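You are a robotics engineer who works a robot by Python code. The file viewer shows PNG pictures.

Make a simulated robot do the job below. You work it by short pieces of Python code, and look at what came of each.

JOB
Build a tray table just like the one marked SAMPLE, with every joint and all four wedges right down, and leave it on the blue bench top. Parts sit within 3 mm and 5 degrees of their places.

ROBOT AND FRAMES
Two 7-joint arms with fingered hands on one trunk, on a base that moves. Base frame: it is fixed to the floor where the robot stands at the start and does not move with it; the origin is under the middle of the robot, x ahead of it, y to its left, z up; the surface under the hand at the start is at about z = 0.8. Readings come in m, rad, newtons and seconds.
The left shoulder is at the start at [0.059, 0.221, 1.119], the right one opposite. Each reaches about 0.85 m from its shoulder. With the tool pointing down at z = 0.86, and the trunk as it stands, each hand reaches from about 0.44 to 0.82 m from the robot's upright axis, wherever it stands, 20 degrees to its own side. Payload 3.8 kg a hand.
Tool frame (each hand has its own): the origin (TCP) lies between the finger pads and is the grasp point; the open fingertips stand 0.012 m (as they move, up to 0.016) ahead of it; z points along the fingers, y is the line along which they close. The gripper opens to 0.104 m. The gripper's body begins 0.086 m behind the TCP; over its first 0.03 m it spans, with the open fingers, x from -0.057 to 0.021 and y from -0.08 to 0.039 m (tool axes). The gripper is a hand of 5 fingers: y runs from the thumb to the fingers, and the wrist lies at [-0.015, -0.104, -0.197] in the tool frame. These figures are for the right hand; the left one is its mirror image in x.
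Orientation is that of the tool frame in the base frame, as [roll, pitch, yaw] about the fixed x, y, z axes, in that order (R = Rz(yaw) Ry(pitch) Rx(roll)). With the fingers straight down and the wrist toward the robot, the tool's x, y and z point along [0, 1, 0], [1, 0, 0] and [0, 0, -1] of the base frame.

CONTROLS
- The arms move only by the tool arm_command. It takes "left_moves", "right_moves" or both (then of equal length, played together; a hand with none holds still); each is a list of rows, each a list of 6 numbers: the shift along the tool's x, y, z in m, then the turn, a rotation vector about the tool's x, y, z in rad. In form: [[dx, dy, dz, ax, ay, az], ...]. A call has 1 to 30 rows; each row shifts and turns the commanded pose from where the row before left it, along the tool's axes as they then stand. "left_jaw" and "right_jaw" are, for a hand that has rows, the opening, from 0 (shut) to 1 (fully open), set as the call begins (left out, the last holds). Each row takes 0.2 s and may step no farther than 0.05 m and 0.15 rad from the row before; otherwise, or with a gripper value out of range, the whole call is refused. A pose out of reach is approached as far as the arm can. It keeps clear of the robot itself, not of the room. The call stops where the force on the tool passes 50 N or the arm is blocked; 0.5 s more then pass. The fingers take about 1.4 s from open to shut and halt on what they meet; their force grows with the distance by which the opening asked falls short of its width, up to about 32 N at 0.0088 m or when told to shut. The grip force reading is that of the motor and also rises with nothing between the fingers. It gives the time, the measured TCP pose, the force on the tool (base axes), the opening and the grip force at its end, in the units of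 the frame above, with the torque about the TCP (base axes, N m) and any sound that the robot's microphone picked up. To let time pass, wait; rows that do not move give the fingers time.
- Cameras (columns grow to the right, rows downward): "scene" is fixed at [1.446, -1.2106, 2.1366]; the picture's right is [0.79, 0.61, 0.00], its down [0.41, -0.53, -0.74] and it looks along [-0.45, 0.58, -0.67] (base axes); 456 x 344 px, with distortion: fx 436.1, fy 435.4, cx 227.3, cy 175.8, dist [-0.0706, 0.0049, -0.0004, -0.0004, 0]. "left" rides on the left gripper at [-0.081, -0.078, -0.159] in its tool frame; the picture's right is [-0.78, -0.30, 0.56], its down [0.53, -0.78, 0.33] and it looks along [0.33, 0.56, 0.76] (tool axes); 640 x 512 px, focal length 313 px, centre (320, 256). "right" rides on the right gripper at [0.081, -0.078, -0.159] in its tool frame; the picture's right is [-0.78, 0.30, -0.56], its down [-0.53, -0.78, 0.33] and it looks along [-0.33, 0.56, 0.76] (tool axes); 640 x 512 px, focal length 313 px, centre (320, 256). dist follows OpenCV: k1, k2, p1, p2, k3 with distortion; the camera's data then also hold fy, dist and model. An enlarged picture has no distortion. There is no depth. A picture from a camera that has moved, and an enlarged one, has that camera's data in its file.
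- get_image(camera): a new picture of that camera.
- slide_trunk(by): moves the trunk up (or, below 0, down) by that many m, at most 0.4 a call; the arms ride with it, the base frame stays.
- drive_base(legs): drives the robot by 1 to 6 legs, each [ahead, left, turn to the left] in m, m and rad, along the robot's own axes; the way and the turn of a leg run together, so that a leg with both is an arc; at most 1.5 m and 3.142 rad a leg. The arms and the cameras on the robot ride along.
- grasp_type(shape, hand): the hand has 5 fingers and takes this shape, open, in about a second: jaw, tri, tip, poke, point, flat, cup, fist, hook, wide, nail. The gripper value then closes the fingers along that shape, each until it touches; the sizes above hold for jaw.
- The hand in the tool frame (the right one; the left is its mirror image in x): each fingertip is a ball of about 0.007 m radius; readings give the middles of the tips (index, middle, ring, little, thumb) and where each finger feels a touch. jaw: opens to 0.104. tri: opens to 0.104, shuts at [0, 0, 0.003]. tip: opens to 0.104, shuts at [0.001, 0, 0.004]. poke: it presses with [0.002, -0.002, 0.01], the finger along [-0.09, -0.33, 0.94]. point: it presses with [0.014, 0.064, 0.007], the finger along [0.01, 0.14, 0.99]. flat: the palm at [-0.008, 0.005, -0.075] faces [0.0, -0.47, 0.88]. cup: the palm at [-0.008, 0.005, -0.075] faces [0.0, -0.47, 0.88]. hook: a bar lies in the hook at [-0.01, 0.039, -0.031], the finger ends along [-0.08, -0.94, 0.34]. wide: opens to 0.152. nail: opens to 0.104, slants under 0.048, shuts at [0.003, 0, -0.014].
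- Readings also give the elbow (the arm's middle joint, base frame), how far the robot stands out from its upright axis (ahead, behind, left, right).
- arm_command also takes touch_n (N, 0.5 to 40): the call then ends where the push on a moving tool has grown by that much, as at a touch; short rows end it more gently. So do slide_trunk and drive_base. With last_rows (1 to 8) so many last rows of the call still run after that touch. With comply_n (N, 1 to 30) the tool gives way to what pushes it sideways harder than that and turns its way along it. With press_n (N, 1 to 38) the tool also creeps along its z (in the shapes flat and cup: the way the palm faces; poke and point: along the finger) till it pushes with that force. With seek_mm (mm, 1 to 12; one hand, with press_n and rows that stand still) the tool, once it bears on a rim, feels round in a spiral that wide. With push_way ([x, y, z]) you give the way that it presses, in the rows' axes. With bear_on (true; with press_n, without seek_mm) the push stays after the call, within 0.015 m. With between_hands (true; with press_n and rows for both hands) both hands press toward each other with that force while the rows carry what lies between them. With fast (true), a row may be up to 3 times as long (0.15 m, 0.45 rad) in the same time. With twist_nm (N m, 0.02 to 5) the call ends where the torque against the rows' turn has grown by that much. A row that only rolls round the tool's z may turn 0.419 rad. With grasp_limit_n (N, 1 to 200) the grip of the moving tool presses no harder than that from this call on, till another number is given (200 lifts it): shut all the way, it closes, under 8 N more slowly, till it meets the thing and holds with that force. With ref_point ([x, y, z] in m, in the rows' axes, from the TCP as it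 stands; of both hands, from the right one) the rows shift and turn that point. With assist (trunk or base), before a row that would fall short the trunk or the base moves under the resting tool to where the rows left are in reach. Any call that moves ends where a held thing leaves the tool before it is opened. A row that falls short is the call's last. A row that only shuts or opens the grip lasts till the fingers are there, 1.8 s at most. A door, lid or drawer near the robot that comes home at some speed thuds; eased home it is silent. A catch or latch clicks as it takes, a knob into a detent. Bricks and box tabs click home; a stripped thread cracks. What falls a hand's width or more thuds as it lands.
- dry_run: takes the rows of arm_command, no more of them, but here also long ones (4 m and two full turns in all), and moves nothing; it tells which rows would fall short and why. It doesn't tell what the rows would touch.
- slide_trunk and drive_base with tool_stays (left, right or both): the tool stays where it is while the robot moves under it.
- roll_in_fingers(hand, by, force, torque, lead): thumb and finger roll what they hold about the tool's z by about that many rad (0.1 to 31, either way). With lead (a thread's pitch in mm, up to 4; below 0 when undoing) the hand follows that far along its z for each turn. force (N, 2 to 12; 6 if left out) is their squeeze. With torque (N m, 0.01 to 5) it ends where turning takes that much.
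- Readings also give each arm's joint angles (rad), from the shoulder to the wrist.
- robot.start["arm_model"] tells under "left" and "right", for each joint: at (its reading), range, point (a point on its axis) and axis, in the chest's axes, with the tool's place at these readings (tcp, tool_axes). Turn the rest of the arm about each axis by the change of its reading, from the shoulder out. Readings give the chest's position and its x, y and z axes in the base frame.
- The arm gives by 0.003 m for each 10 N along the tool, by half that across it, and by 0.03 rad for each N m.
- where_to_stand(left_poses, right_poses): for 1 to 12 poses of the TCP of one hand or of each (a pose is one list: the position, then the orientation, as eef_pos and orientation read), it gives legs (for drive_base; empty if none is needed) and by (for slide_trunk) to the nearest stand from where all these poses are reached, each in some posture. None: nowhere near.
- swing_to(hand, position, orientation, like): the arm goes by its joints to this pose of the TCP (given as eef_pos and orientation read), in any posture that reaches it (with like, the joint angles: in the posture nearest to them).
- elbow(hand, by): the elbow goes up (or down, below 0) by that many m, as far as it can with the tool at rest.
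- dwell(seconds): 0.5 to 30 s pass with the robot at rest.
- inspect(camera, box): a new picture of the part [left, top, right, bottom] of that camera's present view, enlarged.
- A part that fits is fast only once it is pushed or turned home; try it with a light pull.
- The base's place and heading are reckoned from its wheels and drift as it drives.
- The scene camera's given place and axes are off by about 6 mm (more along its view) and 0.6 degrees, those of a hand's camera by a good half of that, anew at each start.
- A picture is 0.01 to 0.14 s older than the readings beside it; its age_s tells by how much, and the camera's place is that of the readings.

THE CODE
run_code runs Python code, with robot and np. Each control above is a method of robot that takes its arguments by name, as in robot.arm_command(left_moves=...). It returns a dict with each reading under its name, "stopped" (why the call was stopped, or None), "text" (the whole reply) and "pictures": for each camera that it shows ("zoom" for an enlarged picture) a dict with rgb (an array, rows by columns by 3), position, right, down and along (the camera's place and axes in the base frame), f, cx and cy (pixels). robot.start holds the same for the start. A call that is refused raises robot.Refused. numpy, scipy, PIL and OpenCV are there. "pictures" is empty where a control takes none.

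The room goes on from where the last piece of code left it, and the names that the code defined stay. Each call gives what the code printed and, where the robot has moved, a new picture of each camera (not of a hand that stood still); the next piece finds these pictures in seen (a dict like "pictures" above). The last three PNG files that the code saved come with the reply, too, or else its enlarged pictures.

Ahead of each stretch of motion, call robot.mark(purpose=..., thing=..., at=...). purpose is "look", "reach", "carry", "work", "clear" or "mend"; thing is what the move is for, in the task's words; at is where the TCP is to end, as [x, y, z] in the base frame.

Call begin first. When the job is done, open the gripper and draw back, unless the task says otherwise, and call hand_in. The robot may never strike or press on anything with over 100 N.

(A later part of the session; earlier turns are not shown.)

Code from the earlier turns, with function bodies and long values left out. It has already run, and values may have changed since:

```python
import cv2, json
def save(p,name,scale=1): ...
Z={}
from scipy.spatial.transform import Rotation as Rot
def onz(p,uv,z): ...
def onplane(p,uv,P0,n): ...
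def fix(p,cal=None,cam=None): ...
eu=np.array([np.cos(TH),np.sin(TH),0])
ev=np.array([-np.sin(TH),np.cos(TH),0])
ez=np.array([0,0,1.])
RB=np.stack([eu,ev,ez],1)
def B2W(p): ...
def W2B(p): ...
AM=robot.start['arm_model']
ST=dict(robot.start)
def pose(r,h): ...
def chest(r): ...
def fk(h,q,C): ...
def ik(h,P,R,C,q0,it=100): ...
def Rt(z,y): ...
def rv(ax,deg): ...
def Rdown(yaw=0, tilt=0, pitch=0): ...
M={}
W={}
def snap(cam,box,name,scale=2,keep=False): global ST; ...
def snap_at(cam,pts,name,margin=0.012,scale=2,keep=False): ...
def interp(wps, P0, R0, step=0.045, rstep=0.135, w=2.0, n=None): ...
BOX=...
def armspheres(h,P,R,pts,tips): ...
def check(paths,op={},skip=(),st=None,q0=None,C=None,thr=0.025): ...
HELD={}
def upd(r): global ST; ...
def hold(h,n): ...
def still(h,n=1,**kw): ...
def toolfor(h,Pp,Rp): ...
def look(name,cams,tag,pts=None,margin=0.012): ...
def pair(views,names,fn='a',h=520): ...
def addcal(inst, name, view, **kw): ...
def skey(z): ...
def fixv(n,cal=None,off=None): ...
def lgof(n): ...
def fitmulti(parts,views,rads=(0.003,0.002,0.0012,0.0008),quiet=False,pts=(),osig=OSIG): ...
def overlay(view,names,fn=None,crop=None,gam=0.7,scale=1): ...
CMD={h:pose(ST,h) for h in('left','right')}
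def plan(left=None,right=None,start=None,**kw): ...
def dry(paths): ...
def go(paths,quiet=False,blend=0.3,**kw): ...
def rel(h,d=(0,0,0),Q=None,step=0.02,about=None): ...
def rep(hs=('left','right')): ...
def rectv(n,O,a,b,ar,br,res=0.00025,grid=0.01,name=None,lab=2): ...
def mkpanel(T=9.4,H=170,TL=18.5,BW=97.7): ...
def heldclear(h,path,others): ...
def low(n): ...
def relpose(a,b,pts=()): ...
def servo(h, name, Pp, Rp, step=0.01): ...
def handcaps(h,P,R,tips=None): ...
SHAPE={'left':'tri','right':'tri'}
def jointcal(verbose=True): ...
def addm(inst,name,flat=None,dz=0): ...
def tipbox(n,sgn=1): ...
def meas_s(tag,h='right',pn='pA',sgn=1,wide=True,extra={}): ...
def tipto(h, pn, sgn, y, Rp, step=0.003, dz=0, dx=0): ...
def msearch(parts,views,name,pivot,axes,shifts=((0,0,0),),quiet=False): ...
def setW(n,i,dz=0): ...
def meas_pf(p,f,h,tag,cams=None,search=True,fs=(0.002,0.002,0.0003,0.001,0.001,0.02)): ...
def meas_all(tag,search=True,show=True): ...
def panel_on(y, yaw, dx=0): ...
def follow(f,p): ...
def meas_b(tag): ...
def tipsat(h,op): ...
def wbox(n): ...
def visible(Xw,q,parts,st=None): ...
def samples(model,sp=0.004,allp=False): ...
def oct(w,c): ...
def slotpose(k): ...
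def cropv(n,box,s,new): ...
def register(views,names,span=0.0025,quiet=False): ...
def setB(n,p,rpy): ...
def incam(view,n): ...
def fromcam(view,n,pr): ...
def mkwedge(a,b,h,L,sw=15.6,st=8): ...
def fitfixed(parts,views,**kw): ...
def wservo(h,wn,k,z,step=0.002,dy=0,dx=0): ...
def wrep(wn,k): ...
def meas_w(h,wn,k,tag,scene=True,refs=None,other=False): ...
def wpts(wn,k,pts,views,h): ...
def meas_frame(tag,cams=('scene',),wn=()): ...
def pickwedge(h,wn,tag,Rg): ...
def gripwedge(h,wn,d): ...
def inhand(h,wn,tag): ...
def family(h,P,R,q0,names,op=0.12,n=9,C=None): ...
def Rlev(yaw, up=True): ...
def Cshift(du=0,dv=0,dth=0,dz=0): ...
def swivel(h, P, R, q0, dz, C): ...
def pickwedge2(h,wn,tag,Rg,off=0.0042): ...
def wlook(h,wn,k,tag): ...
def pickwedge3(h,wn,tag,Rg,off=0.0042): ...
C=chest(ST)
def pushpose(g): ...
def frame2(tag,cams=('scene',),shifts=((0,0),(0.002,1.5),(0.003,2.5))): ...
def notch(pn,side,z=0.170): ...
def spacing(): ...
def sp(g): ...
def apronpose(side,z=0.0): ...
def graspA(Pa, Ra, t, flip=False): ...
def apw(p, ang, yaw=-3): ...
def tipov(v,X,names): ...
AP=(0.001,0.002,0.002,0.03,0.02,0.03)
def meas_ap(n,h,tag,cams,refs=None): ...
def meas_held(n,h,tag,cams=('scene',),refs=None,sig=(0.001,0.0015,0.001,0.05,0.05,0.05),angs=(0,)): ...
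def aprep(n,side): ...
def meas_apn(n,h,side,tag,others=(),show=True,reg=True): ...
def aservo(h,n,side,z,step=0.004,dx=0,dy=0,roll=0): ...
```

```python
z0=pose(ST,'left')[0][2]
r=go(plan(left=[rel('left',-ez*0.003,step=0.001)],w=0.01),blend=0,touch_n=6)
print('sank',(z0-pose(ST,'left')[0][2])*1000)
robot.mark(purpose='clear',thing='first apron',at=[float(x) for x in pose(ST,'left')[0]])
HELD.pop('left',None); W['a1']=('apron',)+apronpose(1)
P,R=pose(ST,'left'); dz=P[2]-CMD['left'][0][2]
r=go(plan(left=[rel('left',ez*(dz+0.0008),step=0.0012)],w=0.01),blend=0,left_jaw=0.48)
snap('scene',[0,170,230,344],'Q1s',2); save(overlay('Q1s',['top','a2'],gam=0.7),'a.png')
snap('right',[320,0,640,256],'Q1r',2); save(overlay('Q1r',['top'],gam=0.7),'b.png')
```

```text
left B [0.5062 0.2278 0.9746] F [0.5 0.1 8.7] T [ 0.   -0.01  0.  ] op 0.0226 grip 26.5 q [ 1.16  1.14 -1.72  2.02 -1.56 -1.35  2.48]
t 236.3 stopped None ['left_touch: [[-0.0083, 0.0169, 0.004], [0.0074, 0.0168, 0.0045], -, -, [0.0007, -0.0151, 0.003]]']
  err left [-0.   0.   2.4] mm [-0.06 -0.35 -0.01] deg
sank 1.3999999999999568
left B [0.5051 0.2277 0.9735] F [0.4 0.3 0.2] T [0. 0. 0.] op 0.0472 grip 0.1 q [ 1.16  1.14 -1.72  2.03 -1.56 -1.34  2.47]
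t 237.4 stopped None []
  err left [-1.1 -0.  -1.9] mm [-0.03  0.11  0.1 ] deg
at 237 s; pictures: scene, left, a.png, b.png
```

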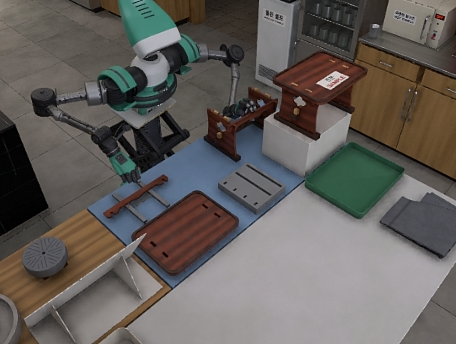

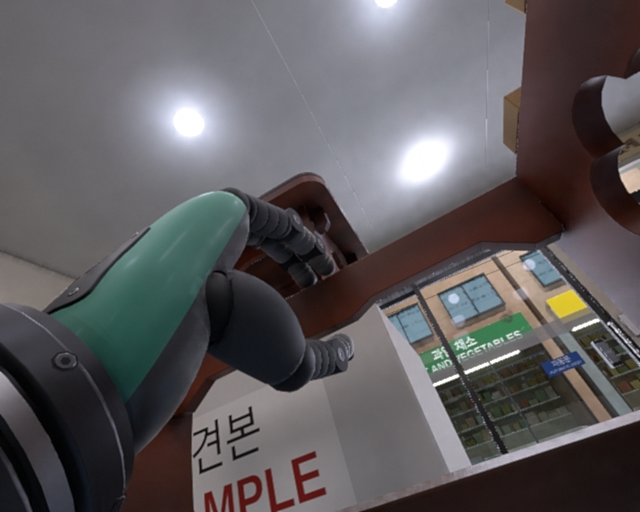

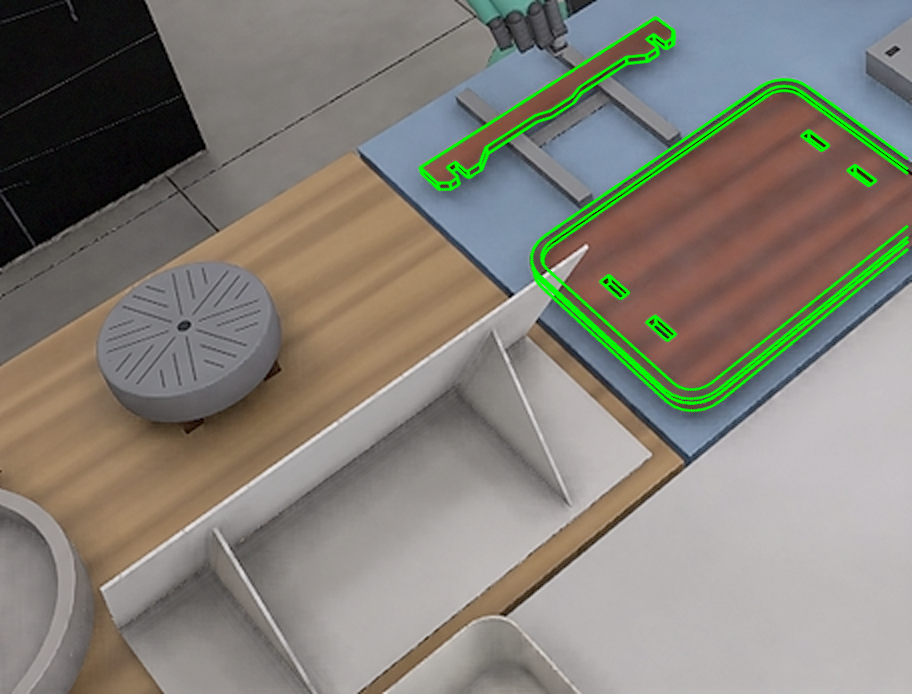

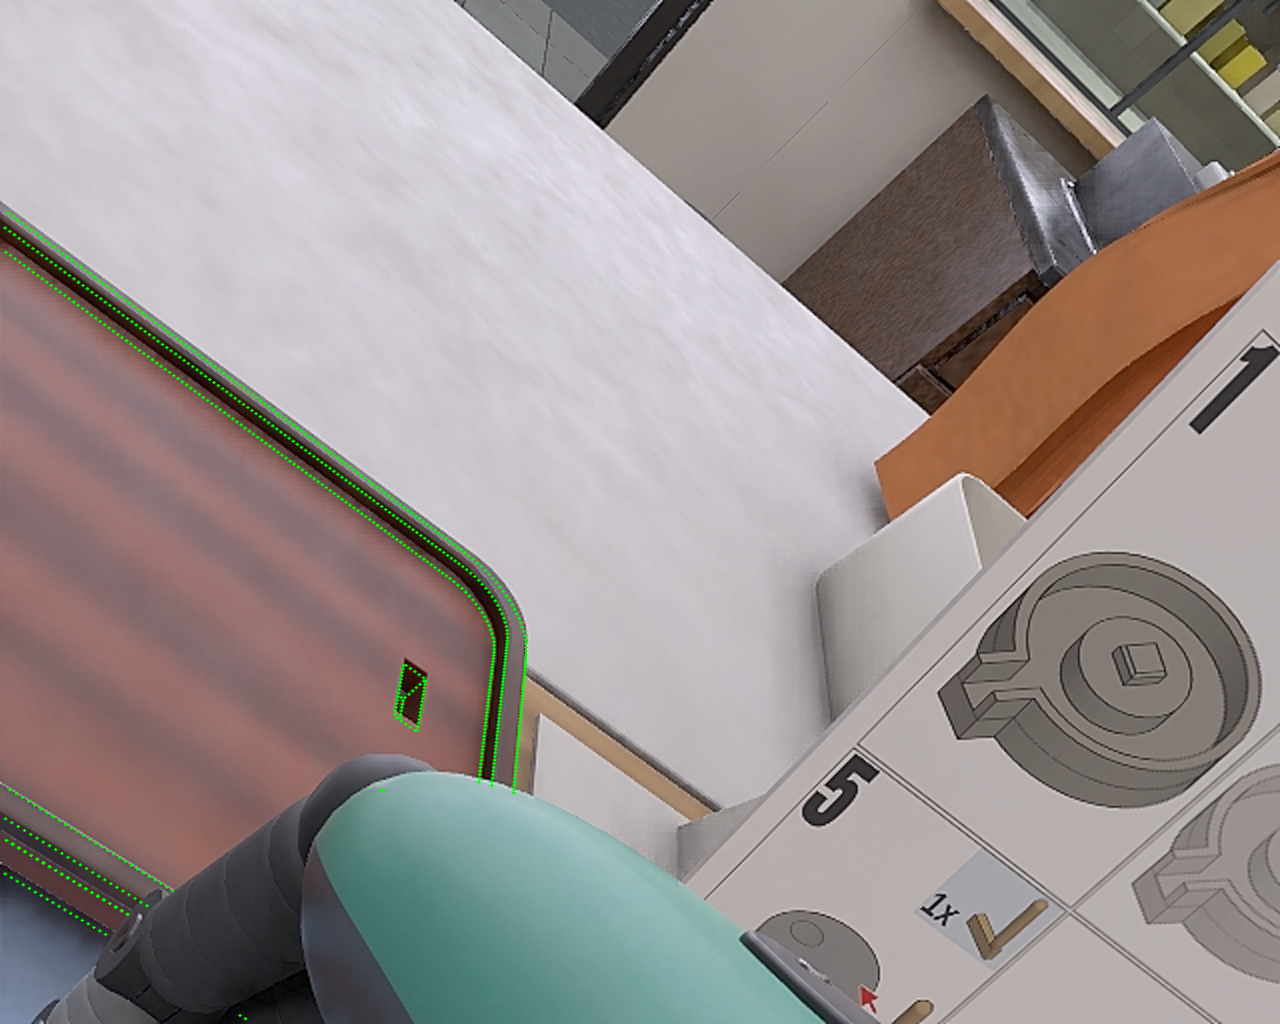

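```python
qs=fixv('Q1s'); qr=fixv('Q1r')
for nm,uv,z in (('plate far-left',(652,455),0.80),('counter front-left',(356,153),0.80),('counter front',(0,365),0.80),('bench far right',(688,460),0.80),('black cabinet floor corner',(205,150),0.0),('black cab floor',(0,268),0.0),('mill',(186,325),0.89)):
    print(nm,W2B(onz(qs,uv,z)))
# plane through the right camera and the sign's left edge
def rayof(q,uv): X=onplane(q,uv,q['position']+q['along'],q['along']); d=X-q['position']; return d/np.linalg.norm(d)
n=np.cross(rayof(qr,(690,872)),rayof(qr,(1280,262))); n/=np.linalg.norm(n)
for nm,uv in(('top-left corner',(587,246)),('left edge low',(528,333))): print(nm,W2B(onplane(qs,uv,qr['position'],n)))
print('plate corner (right cam)',W2B(onz(qr,(540,714),0.80)))
```

```text
plate far-left [ 0.8168 -0.5872  0.8   ]
counter front-left [ 0.3003 -0.5707  0.8   ]
counter front [ 0.294 -0.959  0.8  ]
bench far right [ 0.8443 -0.5677  0.8   ]
black cabinet floor corner [-0.6518 -0.4698  0.    ]
black cab floor [-0.6532 -0.8299  0.    ]
mill [ 0.4584 -0.8266  0.89  ]
top-left corner [ 0.7755 -0.5873  1.064 ]
left edge low [ 0.634  -0.5885  0.8127]
plate corner (right cam) [ 0.8293 -0.5928  0.8   ]
at 237 s; pictures: none, as the robot has not moved
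```

```python
print([(pr.ax,pr.lo,pr.hi,len(pr.loops),np.round(pr.loops[0]*1000,1).tolist()[:12]) for pr in M[W['top'][0]]])
def signdist(S):
    X=S[:,:3]@RB; a=np.array([0.627,0.80]); b=np.array([0.7755,1.064]); t=np.clip(((X[:,[0,2]]-a)@(b-a))/((b-a)@(b-a)),0,1)
    d2=np.linalg.norm(X[:,[0,2]]-a-t[:,None]*(b-a),axis=1); dv=np.maximum(X[:,1]+0.587,0); return np.hypot(d2,dv)-S[:,3]-0.002
def rimgrip(h,Pt,Rt_,where,off,pitch,lean,thumb_in=True):
    # where: outward normal of the rim in the top's axes; off: place along the rim
    o=np.array(where,float); al=np.array([1.,0,0]) if abs(o[1])>0 else np.array([0,1.,0]); c=o*(0.175 if abs(o[1])>0 else 0.125)+al*off
    p=np.radians(pitch); s=1 if thumb_in else -1
    y=s*(o*np.cos(p)-ez*np.sin(p)); z=-o*np.sin(p)-ez*np.cos(p); R=Rt(z,y)
    Q=rv(y,lean)
    if (Q@z)@al<z@al: Q=Q.T
    if lean<0: Q=Q.T
    R=Q@R
    inner=c-o*0.012+ez*0.0078     # centre of the inner ball(s)
    P=inner-R@np.array([0,-0.012*s,0.003])
    return Pt+Rt_@P,Rt_@R
def Cbase(u,v,th,dz=0):
    Q=rv(ez,th-6.5); c=np.array([0.0207,0,1.1257+dz]); return (Q@c+B2W((u,v,0)),Q@C[1])
_,PT0,RT0=W['top']
PTf=0.5*(apronpose(1)[0]+apronpose(-1)[0])+ez*0.012; RTf=apronpose(1)[1]
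QN={'right':np.array([1.5,1.2,-1.5,1.7,1.6,-0.8,0.4]),'left':np.array([1.5,1.2,-1.5,1.7,1.6,-0.8,0.4])}
def tryik(h,P,R,Cc,op=0.2):
    # reach the pose by a smooth path from the natural posture
    P0,R0=fk(h,QN[h],Cc)[:2]; q=QN[h].copy(); mm=9
    for Pk,Rk in interp([(P,R)],P0,R0): q,e=ik(h,Pk,Rk,Cc,q,30)
    rg=np.array(AM[h]['range']); pts=fk(h,q,Cc)[2]; S,Nn=armspheres(h,P,R,pts,tipsat(h,op)); d=signdist(S)
    Xb=S[:,:3]@RB; ds=[(np.linalg.norm(np.maximum(np.maximum(np.array(BOX[b][0])-Xb,Xb-np.array(BOX[b][1])),0),axis=1)-S[:,3]).min() for b in('sample','box')]
    return 'e%.3f m%.2f %s sign %.3f(%s) sample %.3f elbow %s'%(e,min((q-rg[:,0]).min(),(rg[:,1]-q).min()),np.round(q,2),d.min(),Nn[d.argmin()],min(ds),np.round(W2B(pts[3]),2))
SH0=dict(SHAPE); SHAPE['right']='tri'
opts={'R ii':('right',(0,-1,0),-0.07,12,15,True),'R i':('right',(0,-1,0),-0.07,12,0,False),'L ii':('left',(0,1,0),0.07,12,15,True),'L i':('left',(0,1,0),0.07,12,0,False),'R far':('right',(1,0,0),-0.12,8,0,True),'L near':('left',(-1,0,0),0.12,12,0,False)}
for nm,o in opts.items():
    print(nm)
    for b in((-0.03,-0.37,0),(-0.03,-0.2,0),(-0.03,-0.40,15)): print('  pick',b,tryik(o[0],*rimgrip(o[0],PT0,RT0,*o[1:]),Cbase(*b)))
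    for b in((-0.15,0.233,0),(-0.2,0.35,0)): print('  place',b,tryik(o[0],*rimgrip(o[0],PTf,RTf,*o[1:]),Cbase(*b)))
SHAPE.update(SH0)
```

```text
[(2, -0.012, 0.0, 5, [[130.0, 145.0], [128.8, 154.1], [125.3, 162.5], [119.7, 169.7], [112.5, 175.3], [104.1, 178.8], [95.0, 180.0], [-95.0, 180.0], [-104.1, 178.8], [-112.5, 175.3], [-119.7, 169.7], [-125.3, 162.5]]), (2, 0.0, 0.007, 2, [[130.0, 145.0], [128.8, 154.1], [125.3, 162.5], [119.7, 169.7], [112.5, 175.3], [104.1, 178.8], [95.0, 180.0], [-95.0, 180.0], [-104.1, 178.8], [-112.5, 175.3], [-119.7, 169.7], [-125.3, 162.5]])]
R ii
  pick (-0.03, -0.37, 0) e0.000 m0.36 [ 1.58  0.42 -1.52  1.18  0.96 -1.65  2.43] sign 0.016(i) sample 0.645 elbow [ 0.3  -0.68  1.07]
  pick (-0.03, -0.2, 0) e0.000 m0.52 [ 1.59  0.76 -1.54  1.23  0.99 -1.49  2.2 ] sign 0.016(i) sample 0.645 elbow [ 0.26 -0.6   1.08]
  pick (-0.03, -0.4, 15) e0.000 m0.29 [ 1.55  0.81 -1.5   1.49  1.   -1.72  2.6 ] sign 0.016(i) sample 0.645 elbow [ 0.35 -0.73  1.08]
  place (-0.15, 0.233, 0) e0.000 m0.02 [ 2.01  0.74 -1.58  1.88  1.41 -1.99  2.77] sign 0.683(elbow) sample 0.204 elbow [ 0.14 -0.16  1.18]
  place (-0.2, 0.35, 0) e0.000 m0.05 [ 1.85  0.93 -1.42  1.73  1.18 -1.95  2.39] sign 0.690(i) sample 0.204 elbow [ 0.06 -0.09  1.14]
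R i
  pick (-0.03, -0.37, 0) e0.009 m0.05 [ 1.56  0.19 -1.26  0.09  2.13 -1.55 -1.77] sign 0.016(l) sample 0.721 elbow [ 0.32 -0.62  1.07]
  pick (-0.03, -0.2, 0) e0.052 m0.32 [ 1.51  0.58 -1.15  0.35  2.05 -1.68 -1.81] sign 0.016(l) sample 0.721 elbow [ 0.28 -0.56  1.07]
  pick (-0.03, -0.4, 15) e0.000 m0.63 [ 1.37  0.91 -1.25  0.97  2.23 -1.28 -1.46] sign 0.016(l) sample 0.721 elbow [ 0.32 -0.75  1.05]
  place (-0.15, 0.233, 0) e0.000 m0.65 [ 1.61  1.04 -1.21  1.6   2.21 -1.33 -0.99] sign 0.606(wrist) sample 0.229 elbow [ 0.08 -0.23  1.11]
  place (-0.2, 0.35, 0) e0.000 m0.40 [ 1.65  0.97 -1.2   1.12  2.23 -1.61 -1.29] sign 0.606(wrist) sample 0.229 elbow [ 0.05 -0.1   1.11]
L ii
  pick (-0.03, -0.37, 0) e0.056 m0.41 [ 1.64  0.08 -1.63  0.45  1.06 -1.38  2.13] sign 0.296(palm) sample 0.350 elbow [ 0.32 -0.15  1.08]
  pick (-0.03, -0.2, 0) e0.095 m0.25 [ 1.63 -0.15 -1.61  0.45  1.02 -1.47  2.33] sign 0.296(palm) sample 0.325 elbow [ 0.31 -0.05  1.08]
  pick (-0.03, -0.4, 15) e0.109 m0.25 [ 1.63 -0.15 -1.68  0.42  1.08 -1.34  2.09] sign 0.296(palm) sample 0.350 elbow [ 0.26 -0.17  1.08]
  place (-0.15, 0.233, 0) e0.000 m0.16 [ 1.88  0.4  -1.48  1.13  1.12 -1.85  2.28] sign 0.954(wrist) sample 0.029 elbow [0.19 0.54 1.16]
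  place (-0.2, 0.35, 0) e0.014 m0.07 [ 1.91 -0.31 -1.52  0.1   1.08 -1.67  2.  ] sign 0.958(cam) sample 0.029 elbow [0.12 0.45 1.16]
L i
  pick (-0.03, -0.37, 0) e0.130 m0.41 [ 1.52  0.34 -1.24  0.44  2.12 -1.38 -1.59] sign 0.367(i) sample 0.217 elbow [ 0.31 -0.08  1.06]
  pick (-0.03, -0.2, 0) e0.140 m0.03 [ 1.56 -0.08 -1.2   0.06  2.06 -1.34 -1.6 ] sign 0.367(i) sample 0.208 elbow [ 0.32 -0.03  1.07]
  pick (-0.03, -0.4, 15) e0.194 m0.02 [ 1.58 -0.09 -1.24  0.05  2.08 -1.49 -1.75] sign 0.367(i) sample 0.217 elbow [ 0.26 -0.15  1.08]
  place (-0.15, 0.233, 0) e0.013 m0.04 [ 1.84  0.18 -1.23  0.07  2.08 -1.76 -1.58] sign 0.980(m) sample 0.026 elbow [0.2  0.48 1.16]
  place (-0.2, 0.35, 0) e0.052 m0.32 [ 1.78  0.14 -1.22  0.35  2.09 -1.53 -1.36] sign 0.980(m) sample 0.026 elbow [0.15 0.58 1.14]
R far
  pick (-0.03, -0.37, 0) e0.125 m0.02 [ 1.58 -0.08 -1.66  0.05  1.58 -0.93  0.18] sign 0.044(palm) sample 0.586 elbow [ 0.31 -0.54  1.07]
  pick (-0.03, -0.2, 0) e0.126 m0.03 [ 1.58  0.15 -1.6   0.06  1.7  -0.93 -0.11] sign 0.044(palm) sample 0.586 elbow [ 0.32 -0.44  1.07]
  pick (-0.03, -0.4, 15) e0.057 m0.40 [ 1.65  0.35 -1.76  0.43  1.56 -0.92  0.42] sign 0.044(palm) sample 0.586 elbow [ 0.38 -0.59  1.09]
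  place (-0.15, 0.233, 0) e0.000 m0.68 [ 1.91  0.32 -1.52  0.88  1.34 -1.32  0.61] sign 0.656(knuckles) sample 0.078 elbow [ 0.19 -0.05  1.17]
  place (-0.2, 0.35, 0) e0.009 m0.33 [ 1.9   0.25 -1.51  0.37  1.45 -1.24  0.17] sign 0.656(knuckles) sample 0.078 elbow [0.15 0.09 1.16]
L near
  pick (-0.03, -0.37, 0) e0.000 m0.67 [ 1.53  0.79 -1.62  1.85  0.53 -1.11  1.35] sign 0.323(i) sample 0.325 elbow [0.25 0.04 1.07]
  pick (-0.03, -0.2, 0) e0.000 m0.67 [ 1.56  0.27 -1.65  1.55  0.53 -1.28  1.49] sign 0.323(i) sample 0.254 elbow [0.31 0.07 1.06]
  pick (-0.03, -0.4, 15) e0.000 m0.87 [ 1.54  0.47 -1.62  1.6   0.6  -0.98  1.19] sign 0.323(i) sample 0.384 elbow [ 0.2  -0.    1.06]
  place (-0.15, 0.233, 0) e0.000 m0.12 [ 1.83  1.03 -1.41  2.4   0.94 -1.48  1.33] sign 0.989(i) sample 0.245 elbow [0.08 0.69 1.14]
  place (-0.2, 0.35, 0) e0.000 m0.46 [ 1.87  0.55 -1.49  2.04  0.88 -1.54  1.44] sign 0.989(i) sample 0.245 elbow [0.12 0.7  1.15]
at 237 s; pictures: none, as the robot has not moved
```

```python
SHAPE['right']='tri'
_,P2,R2=W['a2']
tR=-8
Pg2,Rg2=graspA(P2,R2,tR,flip=True); print(W2B(Pg2),RB.T@Rg2[:,2],RB.T@Rg2[:,1])
HELD['right']=('a2',Rg2.T@(P2-Pg2),Rg2.T@R2)
PN_,RN_=apronpose(-1)
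cands=[toolfor('right',PN_,RN_@np.diag(d)) for d in([1,1,1],[-1,-1,1])]
FL=[np.diag(d) for d in([1,1,1],[-1,-1,1])][int(cands[1][1][:,2]@eu>0)]; Pf,Rf=toolfor('right',PN_,RN_@FL); print('final',W2B(Pf),RB.T@Rf[:,2],RB.T@Rf[:,1],FL.diagonal())
C=chest(ST); qg2,_=ik('right',Pg2,Rg2,C,ST['right_joint angles']); print(np.round(qg2,2))
rvv=Rot.from_matrix(Rf@Rg2.T).as_rotvec(); ang=np.linalg.norm(rvv); ax=rvv/ang; print(np.degrees(ang),RB.T@ax)
def trace(h,path,q,Cc,every=3):
    for k,(P,R) in enumerate(path):
        q,e=ik(h,P,R,Cc,q,30); pts=fk(h,q,Cc)[2]
        if k%every==0 or k==len(path)-1: print('   ',k,np.round(q,2),round(e,3),'wrist',np.round(W2B(pts[5]),2),'elbow',np.round(W2B(pts[3]),2))
    return q
for tot in(ang,ang-2*np.pi):
    Rk=lambda f:Rot.from_rotvec(ax*tot*f).as_matrix()@Rg2
    w=[(Pg2+ez*0.05,Rg2),(B2W((0.45,-0.34,0.97)),Rk(0.1)),(B2W((0.50,-0.25,1.04)),Rk(0.4)),(B2W((0.52,-0.17,1.07)),Rk(0.7)),(B2W((0.53,-0.12,1.08)),Rk(1.0))]
    p=plan(right=w,start={'right':(Pg2,Rg2)}); print('turn',np.degrees(tot),RB.T@ax); q=trace('right',p['right'],qg2,C); heldclear('right',p['right'],['pB','a1','top','rack','bench'])
    b=(-0.17,0.27,0); Cc=Cbase(*b); Pd,Rd=fk('right',q,Cc)[:2]; print('  after drive',W2B(Pd))
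    p2=plan(right=[(Pf+ez*0.09,Rf),(Pf,Rf)],start={'right':(Pd,Rd)}); q=trace('right',p2['right'],q,Cc,2)
HELD.pop('right'); SHAPE['right']='tip'
```

```text
[ 0.4036 -0.384   0.8162] [-0.0028  0.1397  0.9902] [1.    0.006 0.002]
final [0.3617 0.2336 0.9766] [ 0.9948  0.1015 -0.    ] [-0. -0. -1.] [1 1 1]
[ 2.95  2.55 -2.55  1.06  2.84 -1.6   0.55]
90.14053711574032 [ 0.0162  0.9996 -0.0222]
turn 90.14053711574032 [ 0.0162  0.9996 -0.0222]
    0 [ 2.95  2.55 -2.55  1.09  2.84 -1.58  0.55] 0.206 wrist [ 0.26 -0.6   0.75] elbow [ 0.05 -0.4   0.89]
    3 [ 2.94  2.55 -2.55  1.49  2.84 -1.15  0.71] 0.18 wrist [ 0.33 -0.55  0.84] elbow [ 0.04 -0.4   0.89]
    6 [ 2.59  2.55 -2.55  2.33  2.84 -0.13  0.94] 0.11 wrist [ 0.3  -0.37  0.97] elbow [-0.03 -0.41  0.92]
    9 [ 1.99  1.53 -2.39  2.49  2.34  1.15  1.93] 0.012 wrist [ 0.3  -0.23  0.98] elbow [ 0.16 -0.5   1.1 ]
    12 [ 0.24 -0.38 -0.1   2.49  2.84  1.23 -0.27] 0.038 wrist [ 0.33 -0.14  1.09] elbow [ 0.12 -0.1   0.85]
    15 [ 0.57 -0.34 -0.16  2.47  2.74  1.9  -0.17] 0.0 wrist [ 0.33 -0.13  1.18] elbow [ 0.21 -0.1   0.87]
    16 [ 0.61 -0.35 -0.16  2.44  2.72  1.94 -0.17] 0.0 wrist [ 0.33 -0.13  1.18] elbow [ 0.21 -0.09  0.88]
  held: {'pB': (0.085, 16), 'a1': (0.08, 16), 'top': (0.137, 2), 'rack': (0.198, 6), 'bench': (0.025, 0)}
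  after drive [0.3409 0.0915 1.0845]
    0 [ 0.6  -0.35 -0.19  2.43  2.71  1.93 -0.16] 0.0 wrist [0.15 0.12 1.19] elbow [0.03 0.15 0.88]
    2 [ 0.56 -0.38 -0.35  2.34  2.66  1.86 -0.05] 0.0 wrist [0.15 0.17 1.18] elbow [0.01 0.17 0.88]
    4 [ 0.5  -0.37 -0.49  2.24  2.65  1.75  0.08] 0.0 wrist [0.16 0.22 1.15] elbow [-0.    0.17  0.87]
    6 [ 0.33 -0.28 -0.52  2.22  2.67  1.57  0.15] 0.0 wrist [0.16 0.23 1.09] elbow [-0.04  0.14  0.85]
    7 [ 0.3  -0.27 -0.52  2.22  2.68  1.54  0.16] 0.0 wrist [0.16 0.23 1.08] elbow [-0.05  0.14  0.85]
turn -269.8594628842597 [ 0.0162  0.9996 -0.0222]
    0 [ 2.95  2.55 -2.55  1.09  2.84 -1.58  0.55] 0.206 wrist [ 0.26 -0.6   0.75] elbow [ 0.05 -0.4   0.89]
    3 [ 2.95  2.55 -2.55  1.43  2.84 -1.41  0.51] 0.223 wrist [ 0.33 -0.56  0.83] elbow [ 0.05 -0.4   0.89]
    6 [ 2.95  2.55 -2.55  1.65  2.84 -1.43  0.31] 0.275 wrist [ 0.35 -0.52  0.88] elbow [ 0.05 -0.4   0.89]
    9 [ 2.95  2.55 -2.55  1.75  2.84 -1.66 -0.05] 0.324 wrist [ 0.36 -0.5   0.91] elbow [ 0.05 -0.4   0.89]
    12 [ 2.95  2.55 -2.55  1.87  2.84 -1.9  -0.46] 0.354 wrist [ 0.36 -0.47  0.94] elbow [ 0.05 -0.4   0.89]
    15 [ 0.87 -0.    0.3   1.35  2.84 -1.99 -0.01] 0.183 wrist [ 0.6  -0.26  1.02] elbow [ 0.29 -0.2   0.91]
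    18 [ 2.22  0.79 -2.29  1.43  2.84 -1.99 -2.27] 0.176 wrist [ 0.59 -0.23  1.11] elbow [ 0.31 -0.38  1.2 ]
    21 [ 2.44  0.56 -2.55  1.3   2.84 -1.99 -2.58] 0.093 wrist [ 0.61 -0.21  1.18] elbow [ 0.31 -0.33  1.26]
    24 [ 2.5   0.45 -2.55  1.15  2.8  -1.99 -2.67] 0.011 wrist [ 0.62 -0.19  1.26] elbow [ 0.31 -0.3   1.28]
    27 [ 2.74  0.53 -2.55  1.48  2.64 -1.62 -2.6 ] 0.0 wrist [ 0.55 -0.17  1.29] elbow [ 0.26 -0.33  1.32]
    30 [ 2.95  0.66 -2.55  1.85  2.36 -1.24 -2.41] 0.001 wrist [ 0.46 -0.15  1.29] elbow [ 0.22 -0.37  1.33]
    33 [ 2.93  0.87 -2.4   2.19  1.77 -1.08 -2.  ] 0.0 wrist [ 0.39 -0.14  1.25] elbow [ 0.21 -0.41  1.29]
    36 [ 2.94  0.87 -2.48  2.43  1.16 -1.   -1.54] 0.0 wrist [ 0.34 -0.13  1.19] elbow [ 0.21 -0.41  1.29]
    37 [ 2.93  0.86 -2.48  2.44  1.09 -1.01 -1.49] 0.0 wrist [ 0.33 -0.13  1.18] elbow [ 0.21 -0.41  1.29]
  held: {'pB': (0.085, 37), 'a1': (0.079, 35), 'top': (0.138, 1), 'rack': (0.203, 13), 'bench': (0.026, 0)}
  after drive [0.3409 0.0915 1.0845]
    0 [ 2.91  0.83 -2.46  2.43  1.09 -1.   -1.46] 0.0 wrist [0.15 0.12 1.19] elbow [-0.   -0.15  1.3 ]
    2 [ 2.78  0.61 -2.32  2.34  1.1  -0.99 -1.33] 0.0 wrist [0.15 0.17 1.18] elbow [ 0.04 -0.1   1.32]
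    4 [ 2.64  0.41 -2.25  2.24  1.04 -1.   -1.21] 0.0 wrist [0.16 0.22 1.15] elbow [ 0.08 -0.05  1.32]
    6 [ 2.5   0.32 -2.31  2.23  0.84 -1.03 -1.04] 0.0 wrist [0.16 0.23 1.09] elbow [ 0.11 -0.02  1.3 ]
    7 [ 2.47  0.31 -2.32  2.22  0.81 -1.04 -1.02] 0.0 wrist [0.16 0.23 1.08] elbow [ 0.12 -0.02  1.29]
at 237 s; pictures: none, as the robot has not moved
```

```python
SHAPE['right']='tri'
if W['a2'][2][2,0]>0: W['a2']=(W['a2'][0],W['a2'][1],W['a2'][2]@np.diag([-1,-1,1]))
_,P2,R2=W['a2']
Pg2,Rg2=graspA(P2,R2,tR,flip=True); print(W2B(Pg2),RB.T@Rg2[:,2],RB.T@Rg2[:,1])
HELD['right']=('a2',Rg2.T@(P2-Pg2),Rg2.T@R2)
Pf,Rf=toolfor('right',PN_,RN_); print('final',W2B(Pf),RB.T@Rf[:,2],RB.T@Rf[:,1])
qg2=trace('right',interp([(Pg2,Rg2)],*CMD['right']),np.array(ST['right_joint angles']),C,9)
rvv=Rot.from_matrix(Rf@Rg2.T).as_rotvec(); ang=np.linalg.norm(rvv); ax=rvv/ang; print(np.degrees(ang),RB.T@ax)
for tot in(ang,ang-2*np.pi):
    Rk=lambda f:Rot.from_rotvec(ax*tot*f).as_matrix()@Rg2
    w=[(Pg2+ez*0.05,Rg2),(B2W((0.46,-0.35,0.96)),Rk(0.1)),(B2W((0.53,-0.27,1.03)),Rk(0.4)),(B2W((0.57,-0.20,1.06)),Rk(0.7)),(B2W((0.58,-0.14,1.07)),Rk(1.0))]
    p=plan(right=w,start={'right':(Pg2,Rg2)}); print('turn',np.degrees(tot),RB.T@ax); q=trace('right',p['right'],qg2,C); heldclear('right',p['right'],['pB','a1','top','rack','bench','sample'])
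    b=(-0.2,0.30,0); Cc=Cbase(*b); Pd,Rd=fk('right',q,Cc)[:2]; print('  after drive',W2B(Pd))
    p2=plan(right=[(Pf+ez*0.09,Rf),(Pf,Rf)],start={'right':(Pd,Rd)}); q=trace('right',p2['right'],q,Cc,2)
HELD.pop('right'); SHAPE['right']='tip'
```

```text
[ 0.4036 -0.3831  0.8225] [ 0.0028 -0.1397 -0.9902] [1.    0.006 0.002]
final [0.3617 0.2336 0.9766] [0.9948 0.1015 0.    ] [ 0.  0. -1.]
    0 [ 1.54  2.15 -1.46  2.32  1.49 -0.8   0.38] 0.0 wrist [ 0.31 -0.42  1.11] elbow [-0.01 -0.49  1.14]
    4 [ 1.44  2.02 -1.68  2.4   0.76 -0.77  0.82] 0.0 wrist [ 0.3  -0.37  1.02] elbow [ 0.02 -0.5   1.14]
178.19831539129922 [-0.7078  0.0115  0.7063]
turn 178.19831539129922 [-0.7078  0.0115  0.7063]
    0 [ 1.44  2.04 -1.65  2.42  0.81 -0.78  0.79] 0.0 wrist [ 0.3  -0.37  1.03] elbow [ 0.02 -0.5   1.14]
    3 [ 1.5   1.9  -1.3   2.42  1.09 -1.11  0.51] 0.0 wrist [ 0.34 -0.33  1.13] elbow [ 0.06 -0.5   1.14]
    6 [ 1.52  1.63 -1.16  2.37  1.04 -1.36  0.25] 0.0 wrist [ 0.37 -0.28  1.17] elbow [ 0.13 -0.5   1.12]
    9 [ 1.56  1.41 -1.13  2.33  0.95 -1.5  -0.05] 0.0 wrist [ 0.38 -0.23  1.18] elbow [ 0.19 -0.49  1.11]
    12 [ 1.6   1.26 -1.16  2.3   0.87 -1.56 -0.38] 0.0 wrist [ 0.39 -0.19  1.19] elbow [ 0.23 -0.47  1.11]
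    15 [ 1.63  1.18 -1.22  2.29  0.81 -1.55 -0.71] 0.0 wrist [ 0.39 -0.16  1.18] elbow [ 0.25 -0.46  1.11]
    18 [ 1.67  1.13 -1.27  2.29  0.78 -1.51 -1.06] 0.0 wrist [ 0.39 -0.15  1.18] elbow [ 0.26 -0.45  1.11]
    21 [ 1.7   1.13 -1.32  2.31  0.79 -1.44 -1.41] 0.0 wrist [ 0.38 -0.14  1.17] elbow [ 0.26 -0.45  1.11]
    24 [ 1.74  1.14 -1.36  2.31  0.83 -1.38 -1.8 ] 0.0 wrist [ 0.38 -0.14  1.17] elbow [ 0.26 -0.45  1.12]
    26 [ 1.75  1.14 -1.37  2.3   0.85 -1.36 -1.93] 0.0 wrist [ 0.38 -0.15  1.17] elbow [ 0.26 -0.45  1.12]
  held: {'pB': (0.109, 26), 'a1': (0.109, 26), 'top': (0.127, 2), 'rack': (0.205, 5), 'bench': (0.025, 0), 'sample': (0.185, 26)}
  after drive [0.3583 0.096  1.0745]
    0 [ 1.76  1.11 -1.37  2.3   0.85 -1.37 -1.92] 0.0 wrist [0.16 0.12 1.18] elbow [ 0.02 -0.17  1.13]
    2 [ 1.76  0.91 -1.4   2.25  0.8  -1.44 -1.85] 0.0 wrist [0.16 0.18 1.17] elbow [ 0.06 -0.13  1.13]
    4 [ 1.73  0.74 -1.45  2.19  0.72 -1.46 -1.78] 0.0 wrist [0.16 0.22 1.15] elbow [ 0.1  -0.1   1.12]
    6 [ 1.63  0.73 -1.55  2.18  0.56 -1.4  -1.71] 0.0 wrist [0.16 0.23 1.09] elbow [ 0.1  -0.09  1.09]
    7 [ 1.62  0.73 -1.56  2.18  0.53 -1.39 -1.7 ] 0.0 wrist [0.16 0.23 1.08] elbow [ 0.1  -0.09  1.09]
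turn -181.80168460870078 [-0.7078  0.0115  0.7063]
    0 [ 1.44  2.04 -1.65  2.42  0.81 -0.79  0.79] 0.0 wrist [ 0.3  -0.37  1.03] elbow [ 0.02 -0.5   1.14]
    3 [ 1.56  1.94 -1.34  2.35  1.23 -1.07  0.82] 0.0 wrist [ 0.34 -0.36  1.14] elbow [ 0.04 -0.5   1.14]
    6 [ 1.63  1.78 -1.26  2.24  1.35 -1.2   1.18] 0.0 wrist [ 0.37 -0.35  1.18] elbow [ 0.09 -0.51  1.13]
    9 [ 1.66  1.68 -1.23  2.19  1.39 -1.22  1.58] 0.0 wrist [ 0.39 -0.34  1.19] elbow [ 0.12 -0.51  1.12]
    12 [ 1.68  1.61 -1.23  2.18  1.38 -1.2   2.03] 0.0 wrist [ 0.4  -0.32  1.2 ] elbow [ 0.14 -0.5   1.12]
    15 [ 1.67  1.56 -1.23  2.22  1.31 -1.16  2.52] 0.0 wrist [ 0.4  -0.29  1.19] elbow [ 0.15 -0.5   1.12]
    18 [ 0.83  1.3  -0.34  2.26  1.1  -1.33  2.98] 0.0 wrist [ 0.39 -0.25  1.19] elbow [ 0.19 -0.48  1.06]
    21 [ 0.68  0.46 -0.04  2.31  0.48 -1.85  2.98] 0.0 wrist [ 0.39 -0.21  1.18] elbow [ 0.25 -0.32  0.9 ]
    24 [ 0.68 -0.09 -0.03  2.31 -0.09 -1.9   2.98] 0.0 wrist [ 0.38 -0.16  1.17] elbow [ 0.25 -0.17  0.87]
    26 [ 0.67 -0.27 -0.03  2.3  -0.28 -1.85  2.98] 0.0 wrist [ 0.38 -0.15  1.17] elbow [ 0.24 -0.12  0.88]
  held: {'pB': (0.1, 23), 'a1': (0.09, 23), 'top': (0.128, 2), 'rack': (0.159, 18), 'bench': (0.025, 0), 'sample': (0.185, 26)}
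  after drive [0.3583 0.0959 1.0745]
    0 [ 0.67 -0.29 -0.05  2.3  -0.3  -1.84  2.98] 0.0 wrist [0.16 0.12 1.18] elbow [0.02 0.16 0.89]
    2 [ 0.62 -0.38 -0.17  2.26 -0.38 -1.79  2.98] 0.01 wrist [0.16 0.17 1.17] elbow [0.   0.19 0.89]
    4 [ 0.51 -0.38 -0.27  2.24 -0.35 -1.69  2.98] 0.031 wrist [0.16 0.2  1.15] elbow [-0.03  0.19  0.87]
    6 [ 0.32 -0.38 -0.28  2.23 -0.35 -1.49  2.98] 0.028 wrist [0.16 0.2  1.09] elbow [-0.07  0.2   0.86]
    7 [ 0.29 -0.38 -0.28  2.22 -0.35 -1.46  2.98] 0.028 wrist [0.16 0.2  1.08] elbow [-0.08  0.2   0.86]
at 237 s; pictures: none, as the robot has not moved
```

```python
r=robot.grasp_type(shape='tri',hand='right'); upd(r); SHAPE['right']='tri'
Pl,Rl=CMD['left']; RLw=Rdown(6.5,-22)
def mixR(Ra,Rb,f): return Rot.from_rotvec(f*Rot.from_matrix(Rb@Ra.T).as_rotvec()).as_matrix()@Ra
wl=[(Pl-eu*0.026+ez*0.001,Rl,0.012),(B2W((0.478,0.232,1.04)),mixR(Rl,RLw,0.05),0.03),(B2W((0.50,0.245,1.09)),mixR(Rl,RLw,0.35)),(B2W((0.505,0.30,1.105)),mixR(Rl,RLw,0.7)),(B2W((0.50,0.34,1.10)),RLw)]
wr=[(Pg2+ez*0.03,Rg2,0.02)]
pp=plan(left=wl,right=wr,w=1.5)
q=check(pp,{'left':0.48,'right':0.5},thr=0.04); d=dry(pp)
if d['text'].startswith('every'):
    robot.mark(purpose='reach',thing='second apron (left hand draws back from the first)',at=[float(x) for x in Pg2])
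    r=go(pp,right_jaw=0.46)
    snap('right',[0,0,640,512],'R1f',2); register(['R1f'],['a2','top'])
    q=fixv('R1f'); q0=fix(Z['R1f']); sh=q['position']-q0['position']; print('cam shift',np.round(RB.T@sh*1000,1))
    vs=look('a1',['scene','left'],'R1a'); pair(vs,['a1','pA','pB'],'a',h=560)
```

```text
rows 17 ikerr {'left': np.float64(0.0001), 'right': np.float64(0.0002)} margin {'left': 0.02, 'right': 0.08} {'left': [1.82, 1.31, -1.18, 1.81, 1.65, -1.28, 0.67], 'right': [1.46, 2.07, -1.6, 2.43, 0.89, -0.82, 0.73]}
  close: {('left', 'bench'): (0.024, 'wrist', 0), ('left', 'str'): (0.027, 'palm', 0), ('left', 'a1'): (0.007, 'm', 0), ('right', 'bench'): (0.038, 'i', 16), ('right', 'a2'): (0.02, 'i', 16)}
DRY every row is in reach
left B [0.5013 0.3391 1.0996] F [-0.2 -0.6  0. ] T [ 0.   -0.01  0.  ] op 0.0501 grip 0.1 q [ 1.83  1.31 -1.2   1.81  1.66 -1.27  0.66]
right B [ 0.4054 -0.3825  0.8521] F [-0.2 -0.6 -0.6] T [-0.02  0.02 -0.01] op 0.0471 grip 0.0 q [ 1.47  2.06 -1.61  2.43  0.9  -0.82  0.72]
t 243.2 stopped None []
  err left [ 1.3 -0.9 -0.4] mm [-0.01  0.08 -0.42] deg
  err right [ 1.8  0.6 -0.4] mm [0.24 0.15 0.03] deg
reg ('right', 243.2) 230 [ 0.8  1.   0.8 -0.3 -0.1  0.7]
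cam shift [-0.1 -1.5 -0.3]
at 243 s; pictures: scene, right, left, a.png
```

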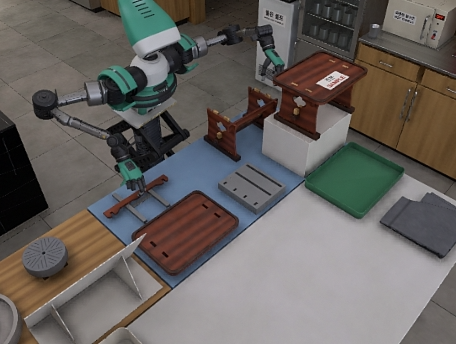

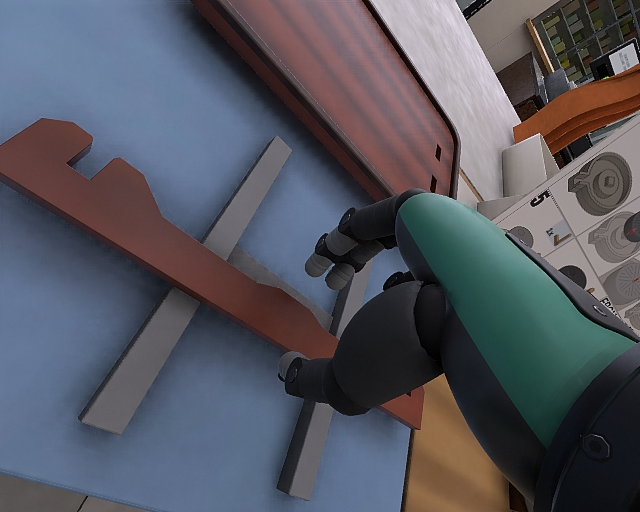

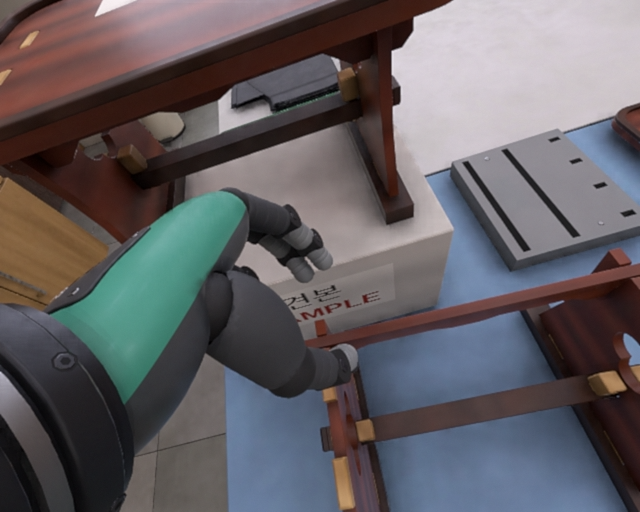

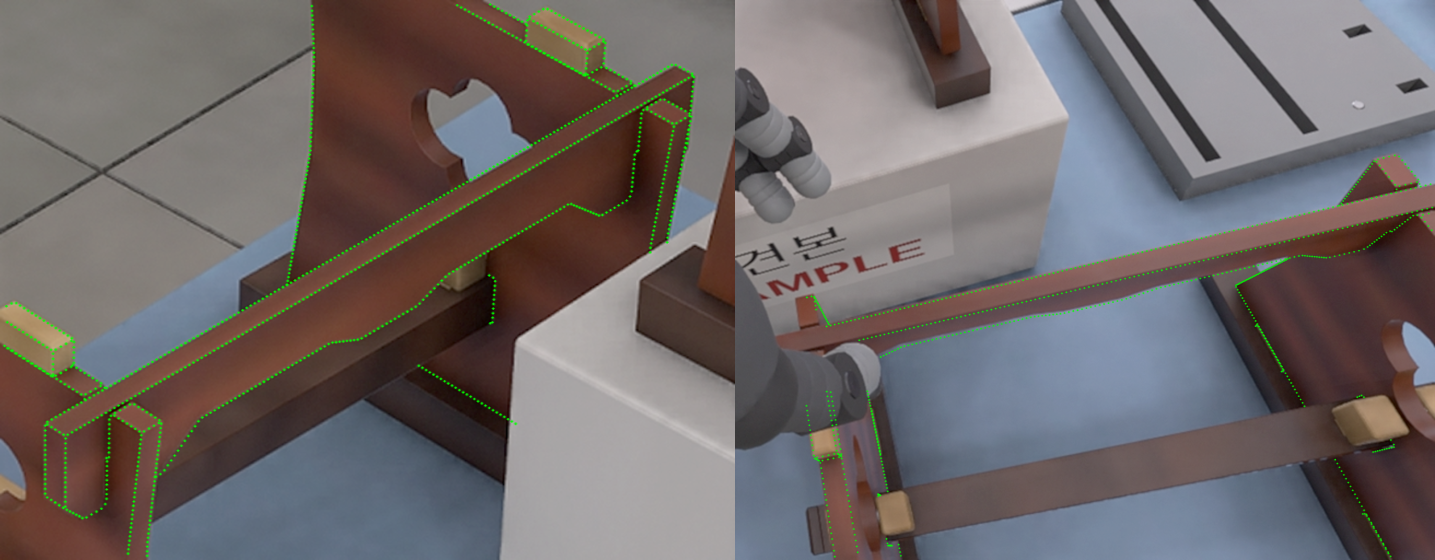

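```python
r=go(plan(right=[(Pg2+ez*0.012+ev*0.0005,Rg2,0.012),(Pg2+ev*0.0005,Rg2,0.006)],w=1.5))
snap('right',[0,0,640,512],'R2f',2); register(['R2f'],['a2','top'])
q=fixv('R2f'); q0=fix(Z['R2f']); sh=q['position']-q0['position']; print('cam shift',np.round(RB.T@sh*1000,1))
P,R=pose(ST,'right'); tips=np.array(ST['right_fingertips'])[[0,1,4]]
for t in tips: print(np.round(R2.T@(P+R@t-P2)*1000,1))
X=np.array([P+R@t for t in tips])
snap_at('scene',X,'R2s',0.03); snap_at('right',X,'R2r',0.03); 
ims=[tipov(v,X+(sh if v=='R2r' else 0),['a2']) for v in('R2s','R2r') if v in Z]; save(np.concatenate([cv2.resize(i,(int(i.shape[1]*600/i.shape[0]),600)) for i in ims],1),'a.png')
```

```text
right B [ 0.4036 -0.3835  0.8208] F [ 0.3  0.4 -0.3] T [ 0.01 -0.03  0.  ] op 0.0471 grip 0.0 q [ 1.44  2.02 -1.7   2.4   0.75 -0.76  0.82]
t 244.5 stopped None []
  err right [ 0.  -0.9 -1.7] mm [-0.05 -0.32  0.1 ] deg
reg ('right', 244.5) 191 [ 1.4  0.7 -2.2  0.2  0.  -0.5]
cam shift [-1.3 -0.4  2.3]
[  3.2  -8.4 -46.6]
[  0.9   9.3 -47.2]
[ 2.2  0.7 14.6]
at 245 s; pictures: scene, right, a.png
```

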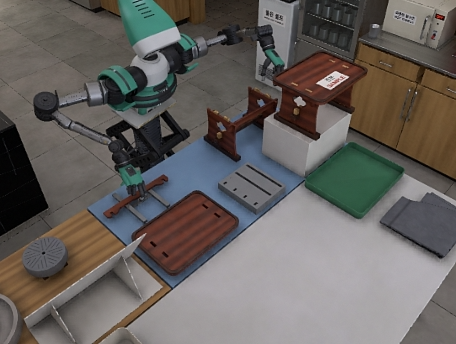

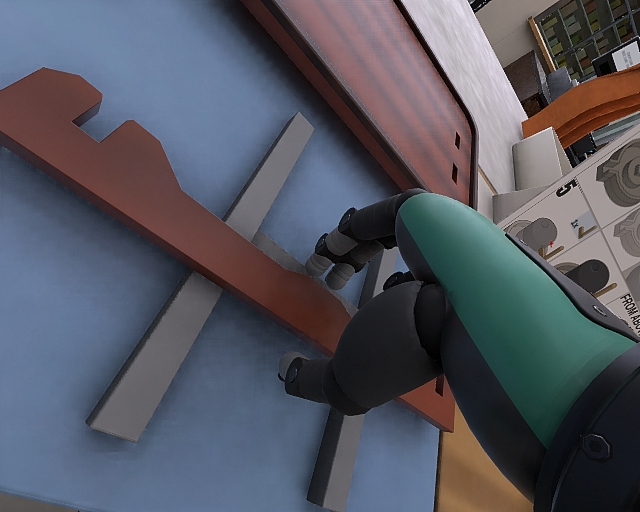

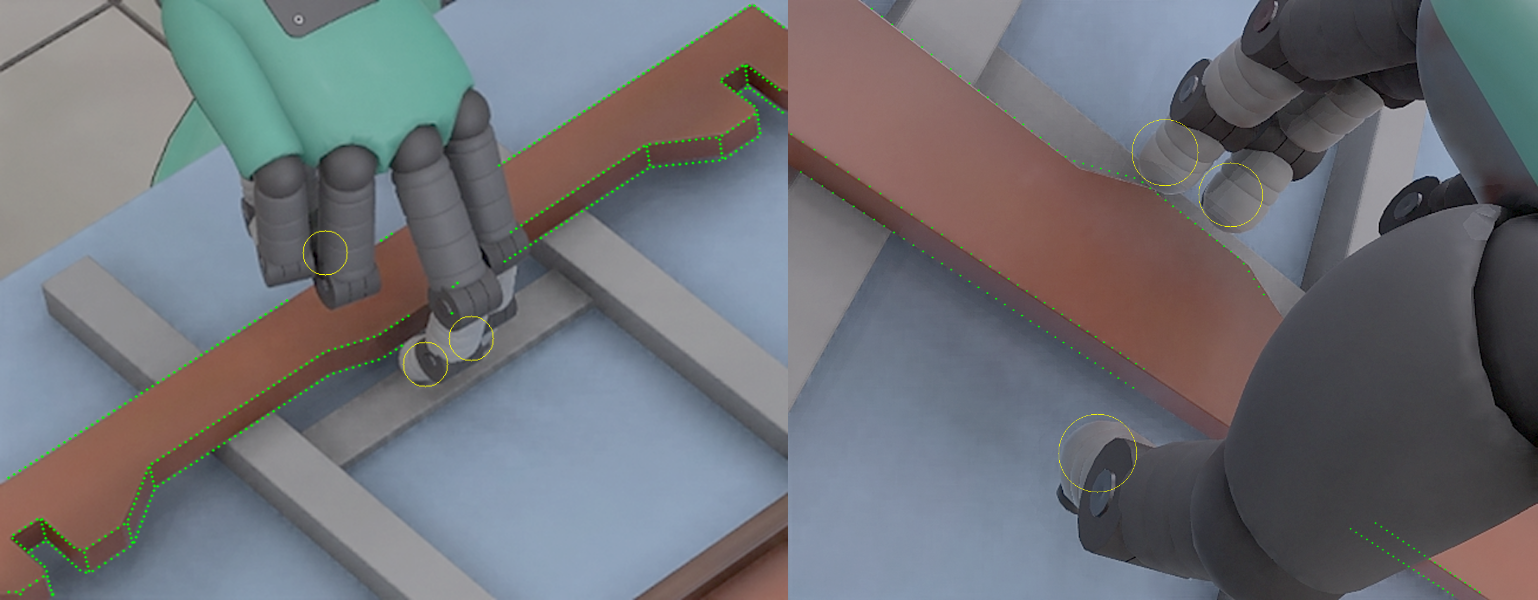

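```python
r=go(plan(right=[rel('right',ez*0.0006+eu*0.0005)],w=0.01),quiet=True,blend=0)
still('right',1,right_jaw=0.0,grasp_limit_n=26)
vs=meas_ap('a2','right','R3',['scene'],['top']); fitfixed({'a2':AP},vs,rads=(0.002,0.0012,0.0008),quiet=True); hold('right','a2')
print(np.round(HELD['right'][1]*1000,1),np.round(np.degrees(Rot.from_matrix((Rg2.T@R2).T@HELD['right'][2]).as_rotvec()),2))
robot.mark(purpose='carry',thing='second apron to the near notches',at=[float(x) for x in toolfor('right',*apronpose(-1))[0]])
r=go(plan(right=[rel('right',ez*0.012,step=0.006),rel('right',ez*0.05+eu*0.005,step=0.015)],w=1.5))
vs=meas_held('a2','right','R4',refs=['top'],angs=(0,2,-2)); pair(vs,['a2'],h=560)
```

```text
right B [ 0.4025 -0.3838  0.8218] F [-0.4  0.1 -0.3] T [0.04 0.01 0.02] op 0.0281 grip 25.9 q [ 1.44  2.02 -1.7   2.4   0.75 -0.76  0.82]
t 246.3 stopped None ['right_touch: [[0.0083, 0.0148, 0.004], [-0.0095, 0.0151, 0.0024], -, -, [0.0008, -0.017, 0.0016]]']
reg ('right', 246.3) 77 [ 0.8  0.8 -1.  -0.2  0.  -0.2]
[  0.9 -17.3   2.3] [ 0.64 -0.23 -0.03]
right B [ 0.4096 -0.3838  0.8719] F [-0.   0.1 -0.6] T [-0.01  0.03  0.  ] op 0.0247 grip 25.9 q [ 1.45  2.07 -1.52  2.43  0.97 -0.84  0.69]
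t 248.4 stopped None ['right_touch: [[0.0082, 0.0151, 0.0029], [-0.0087, 0.0153, 0.0026], -, -, [-0.0008, -0.0168, 0.0024]]']
  err right [ 0.5 -0.6 -0. ] mm [-0.01 -0.1   0.03] deg
reg ('right', 248.4) 107 [ 0.9  0.5 -0.  -0.1  0.1  0.2]
score 255 in hand [  0.3 -18.    2.3] turned (tool axes) [ 0.05 -1.26 -0.96]
at 248 s; pictures: scene, right, a.png
```

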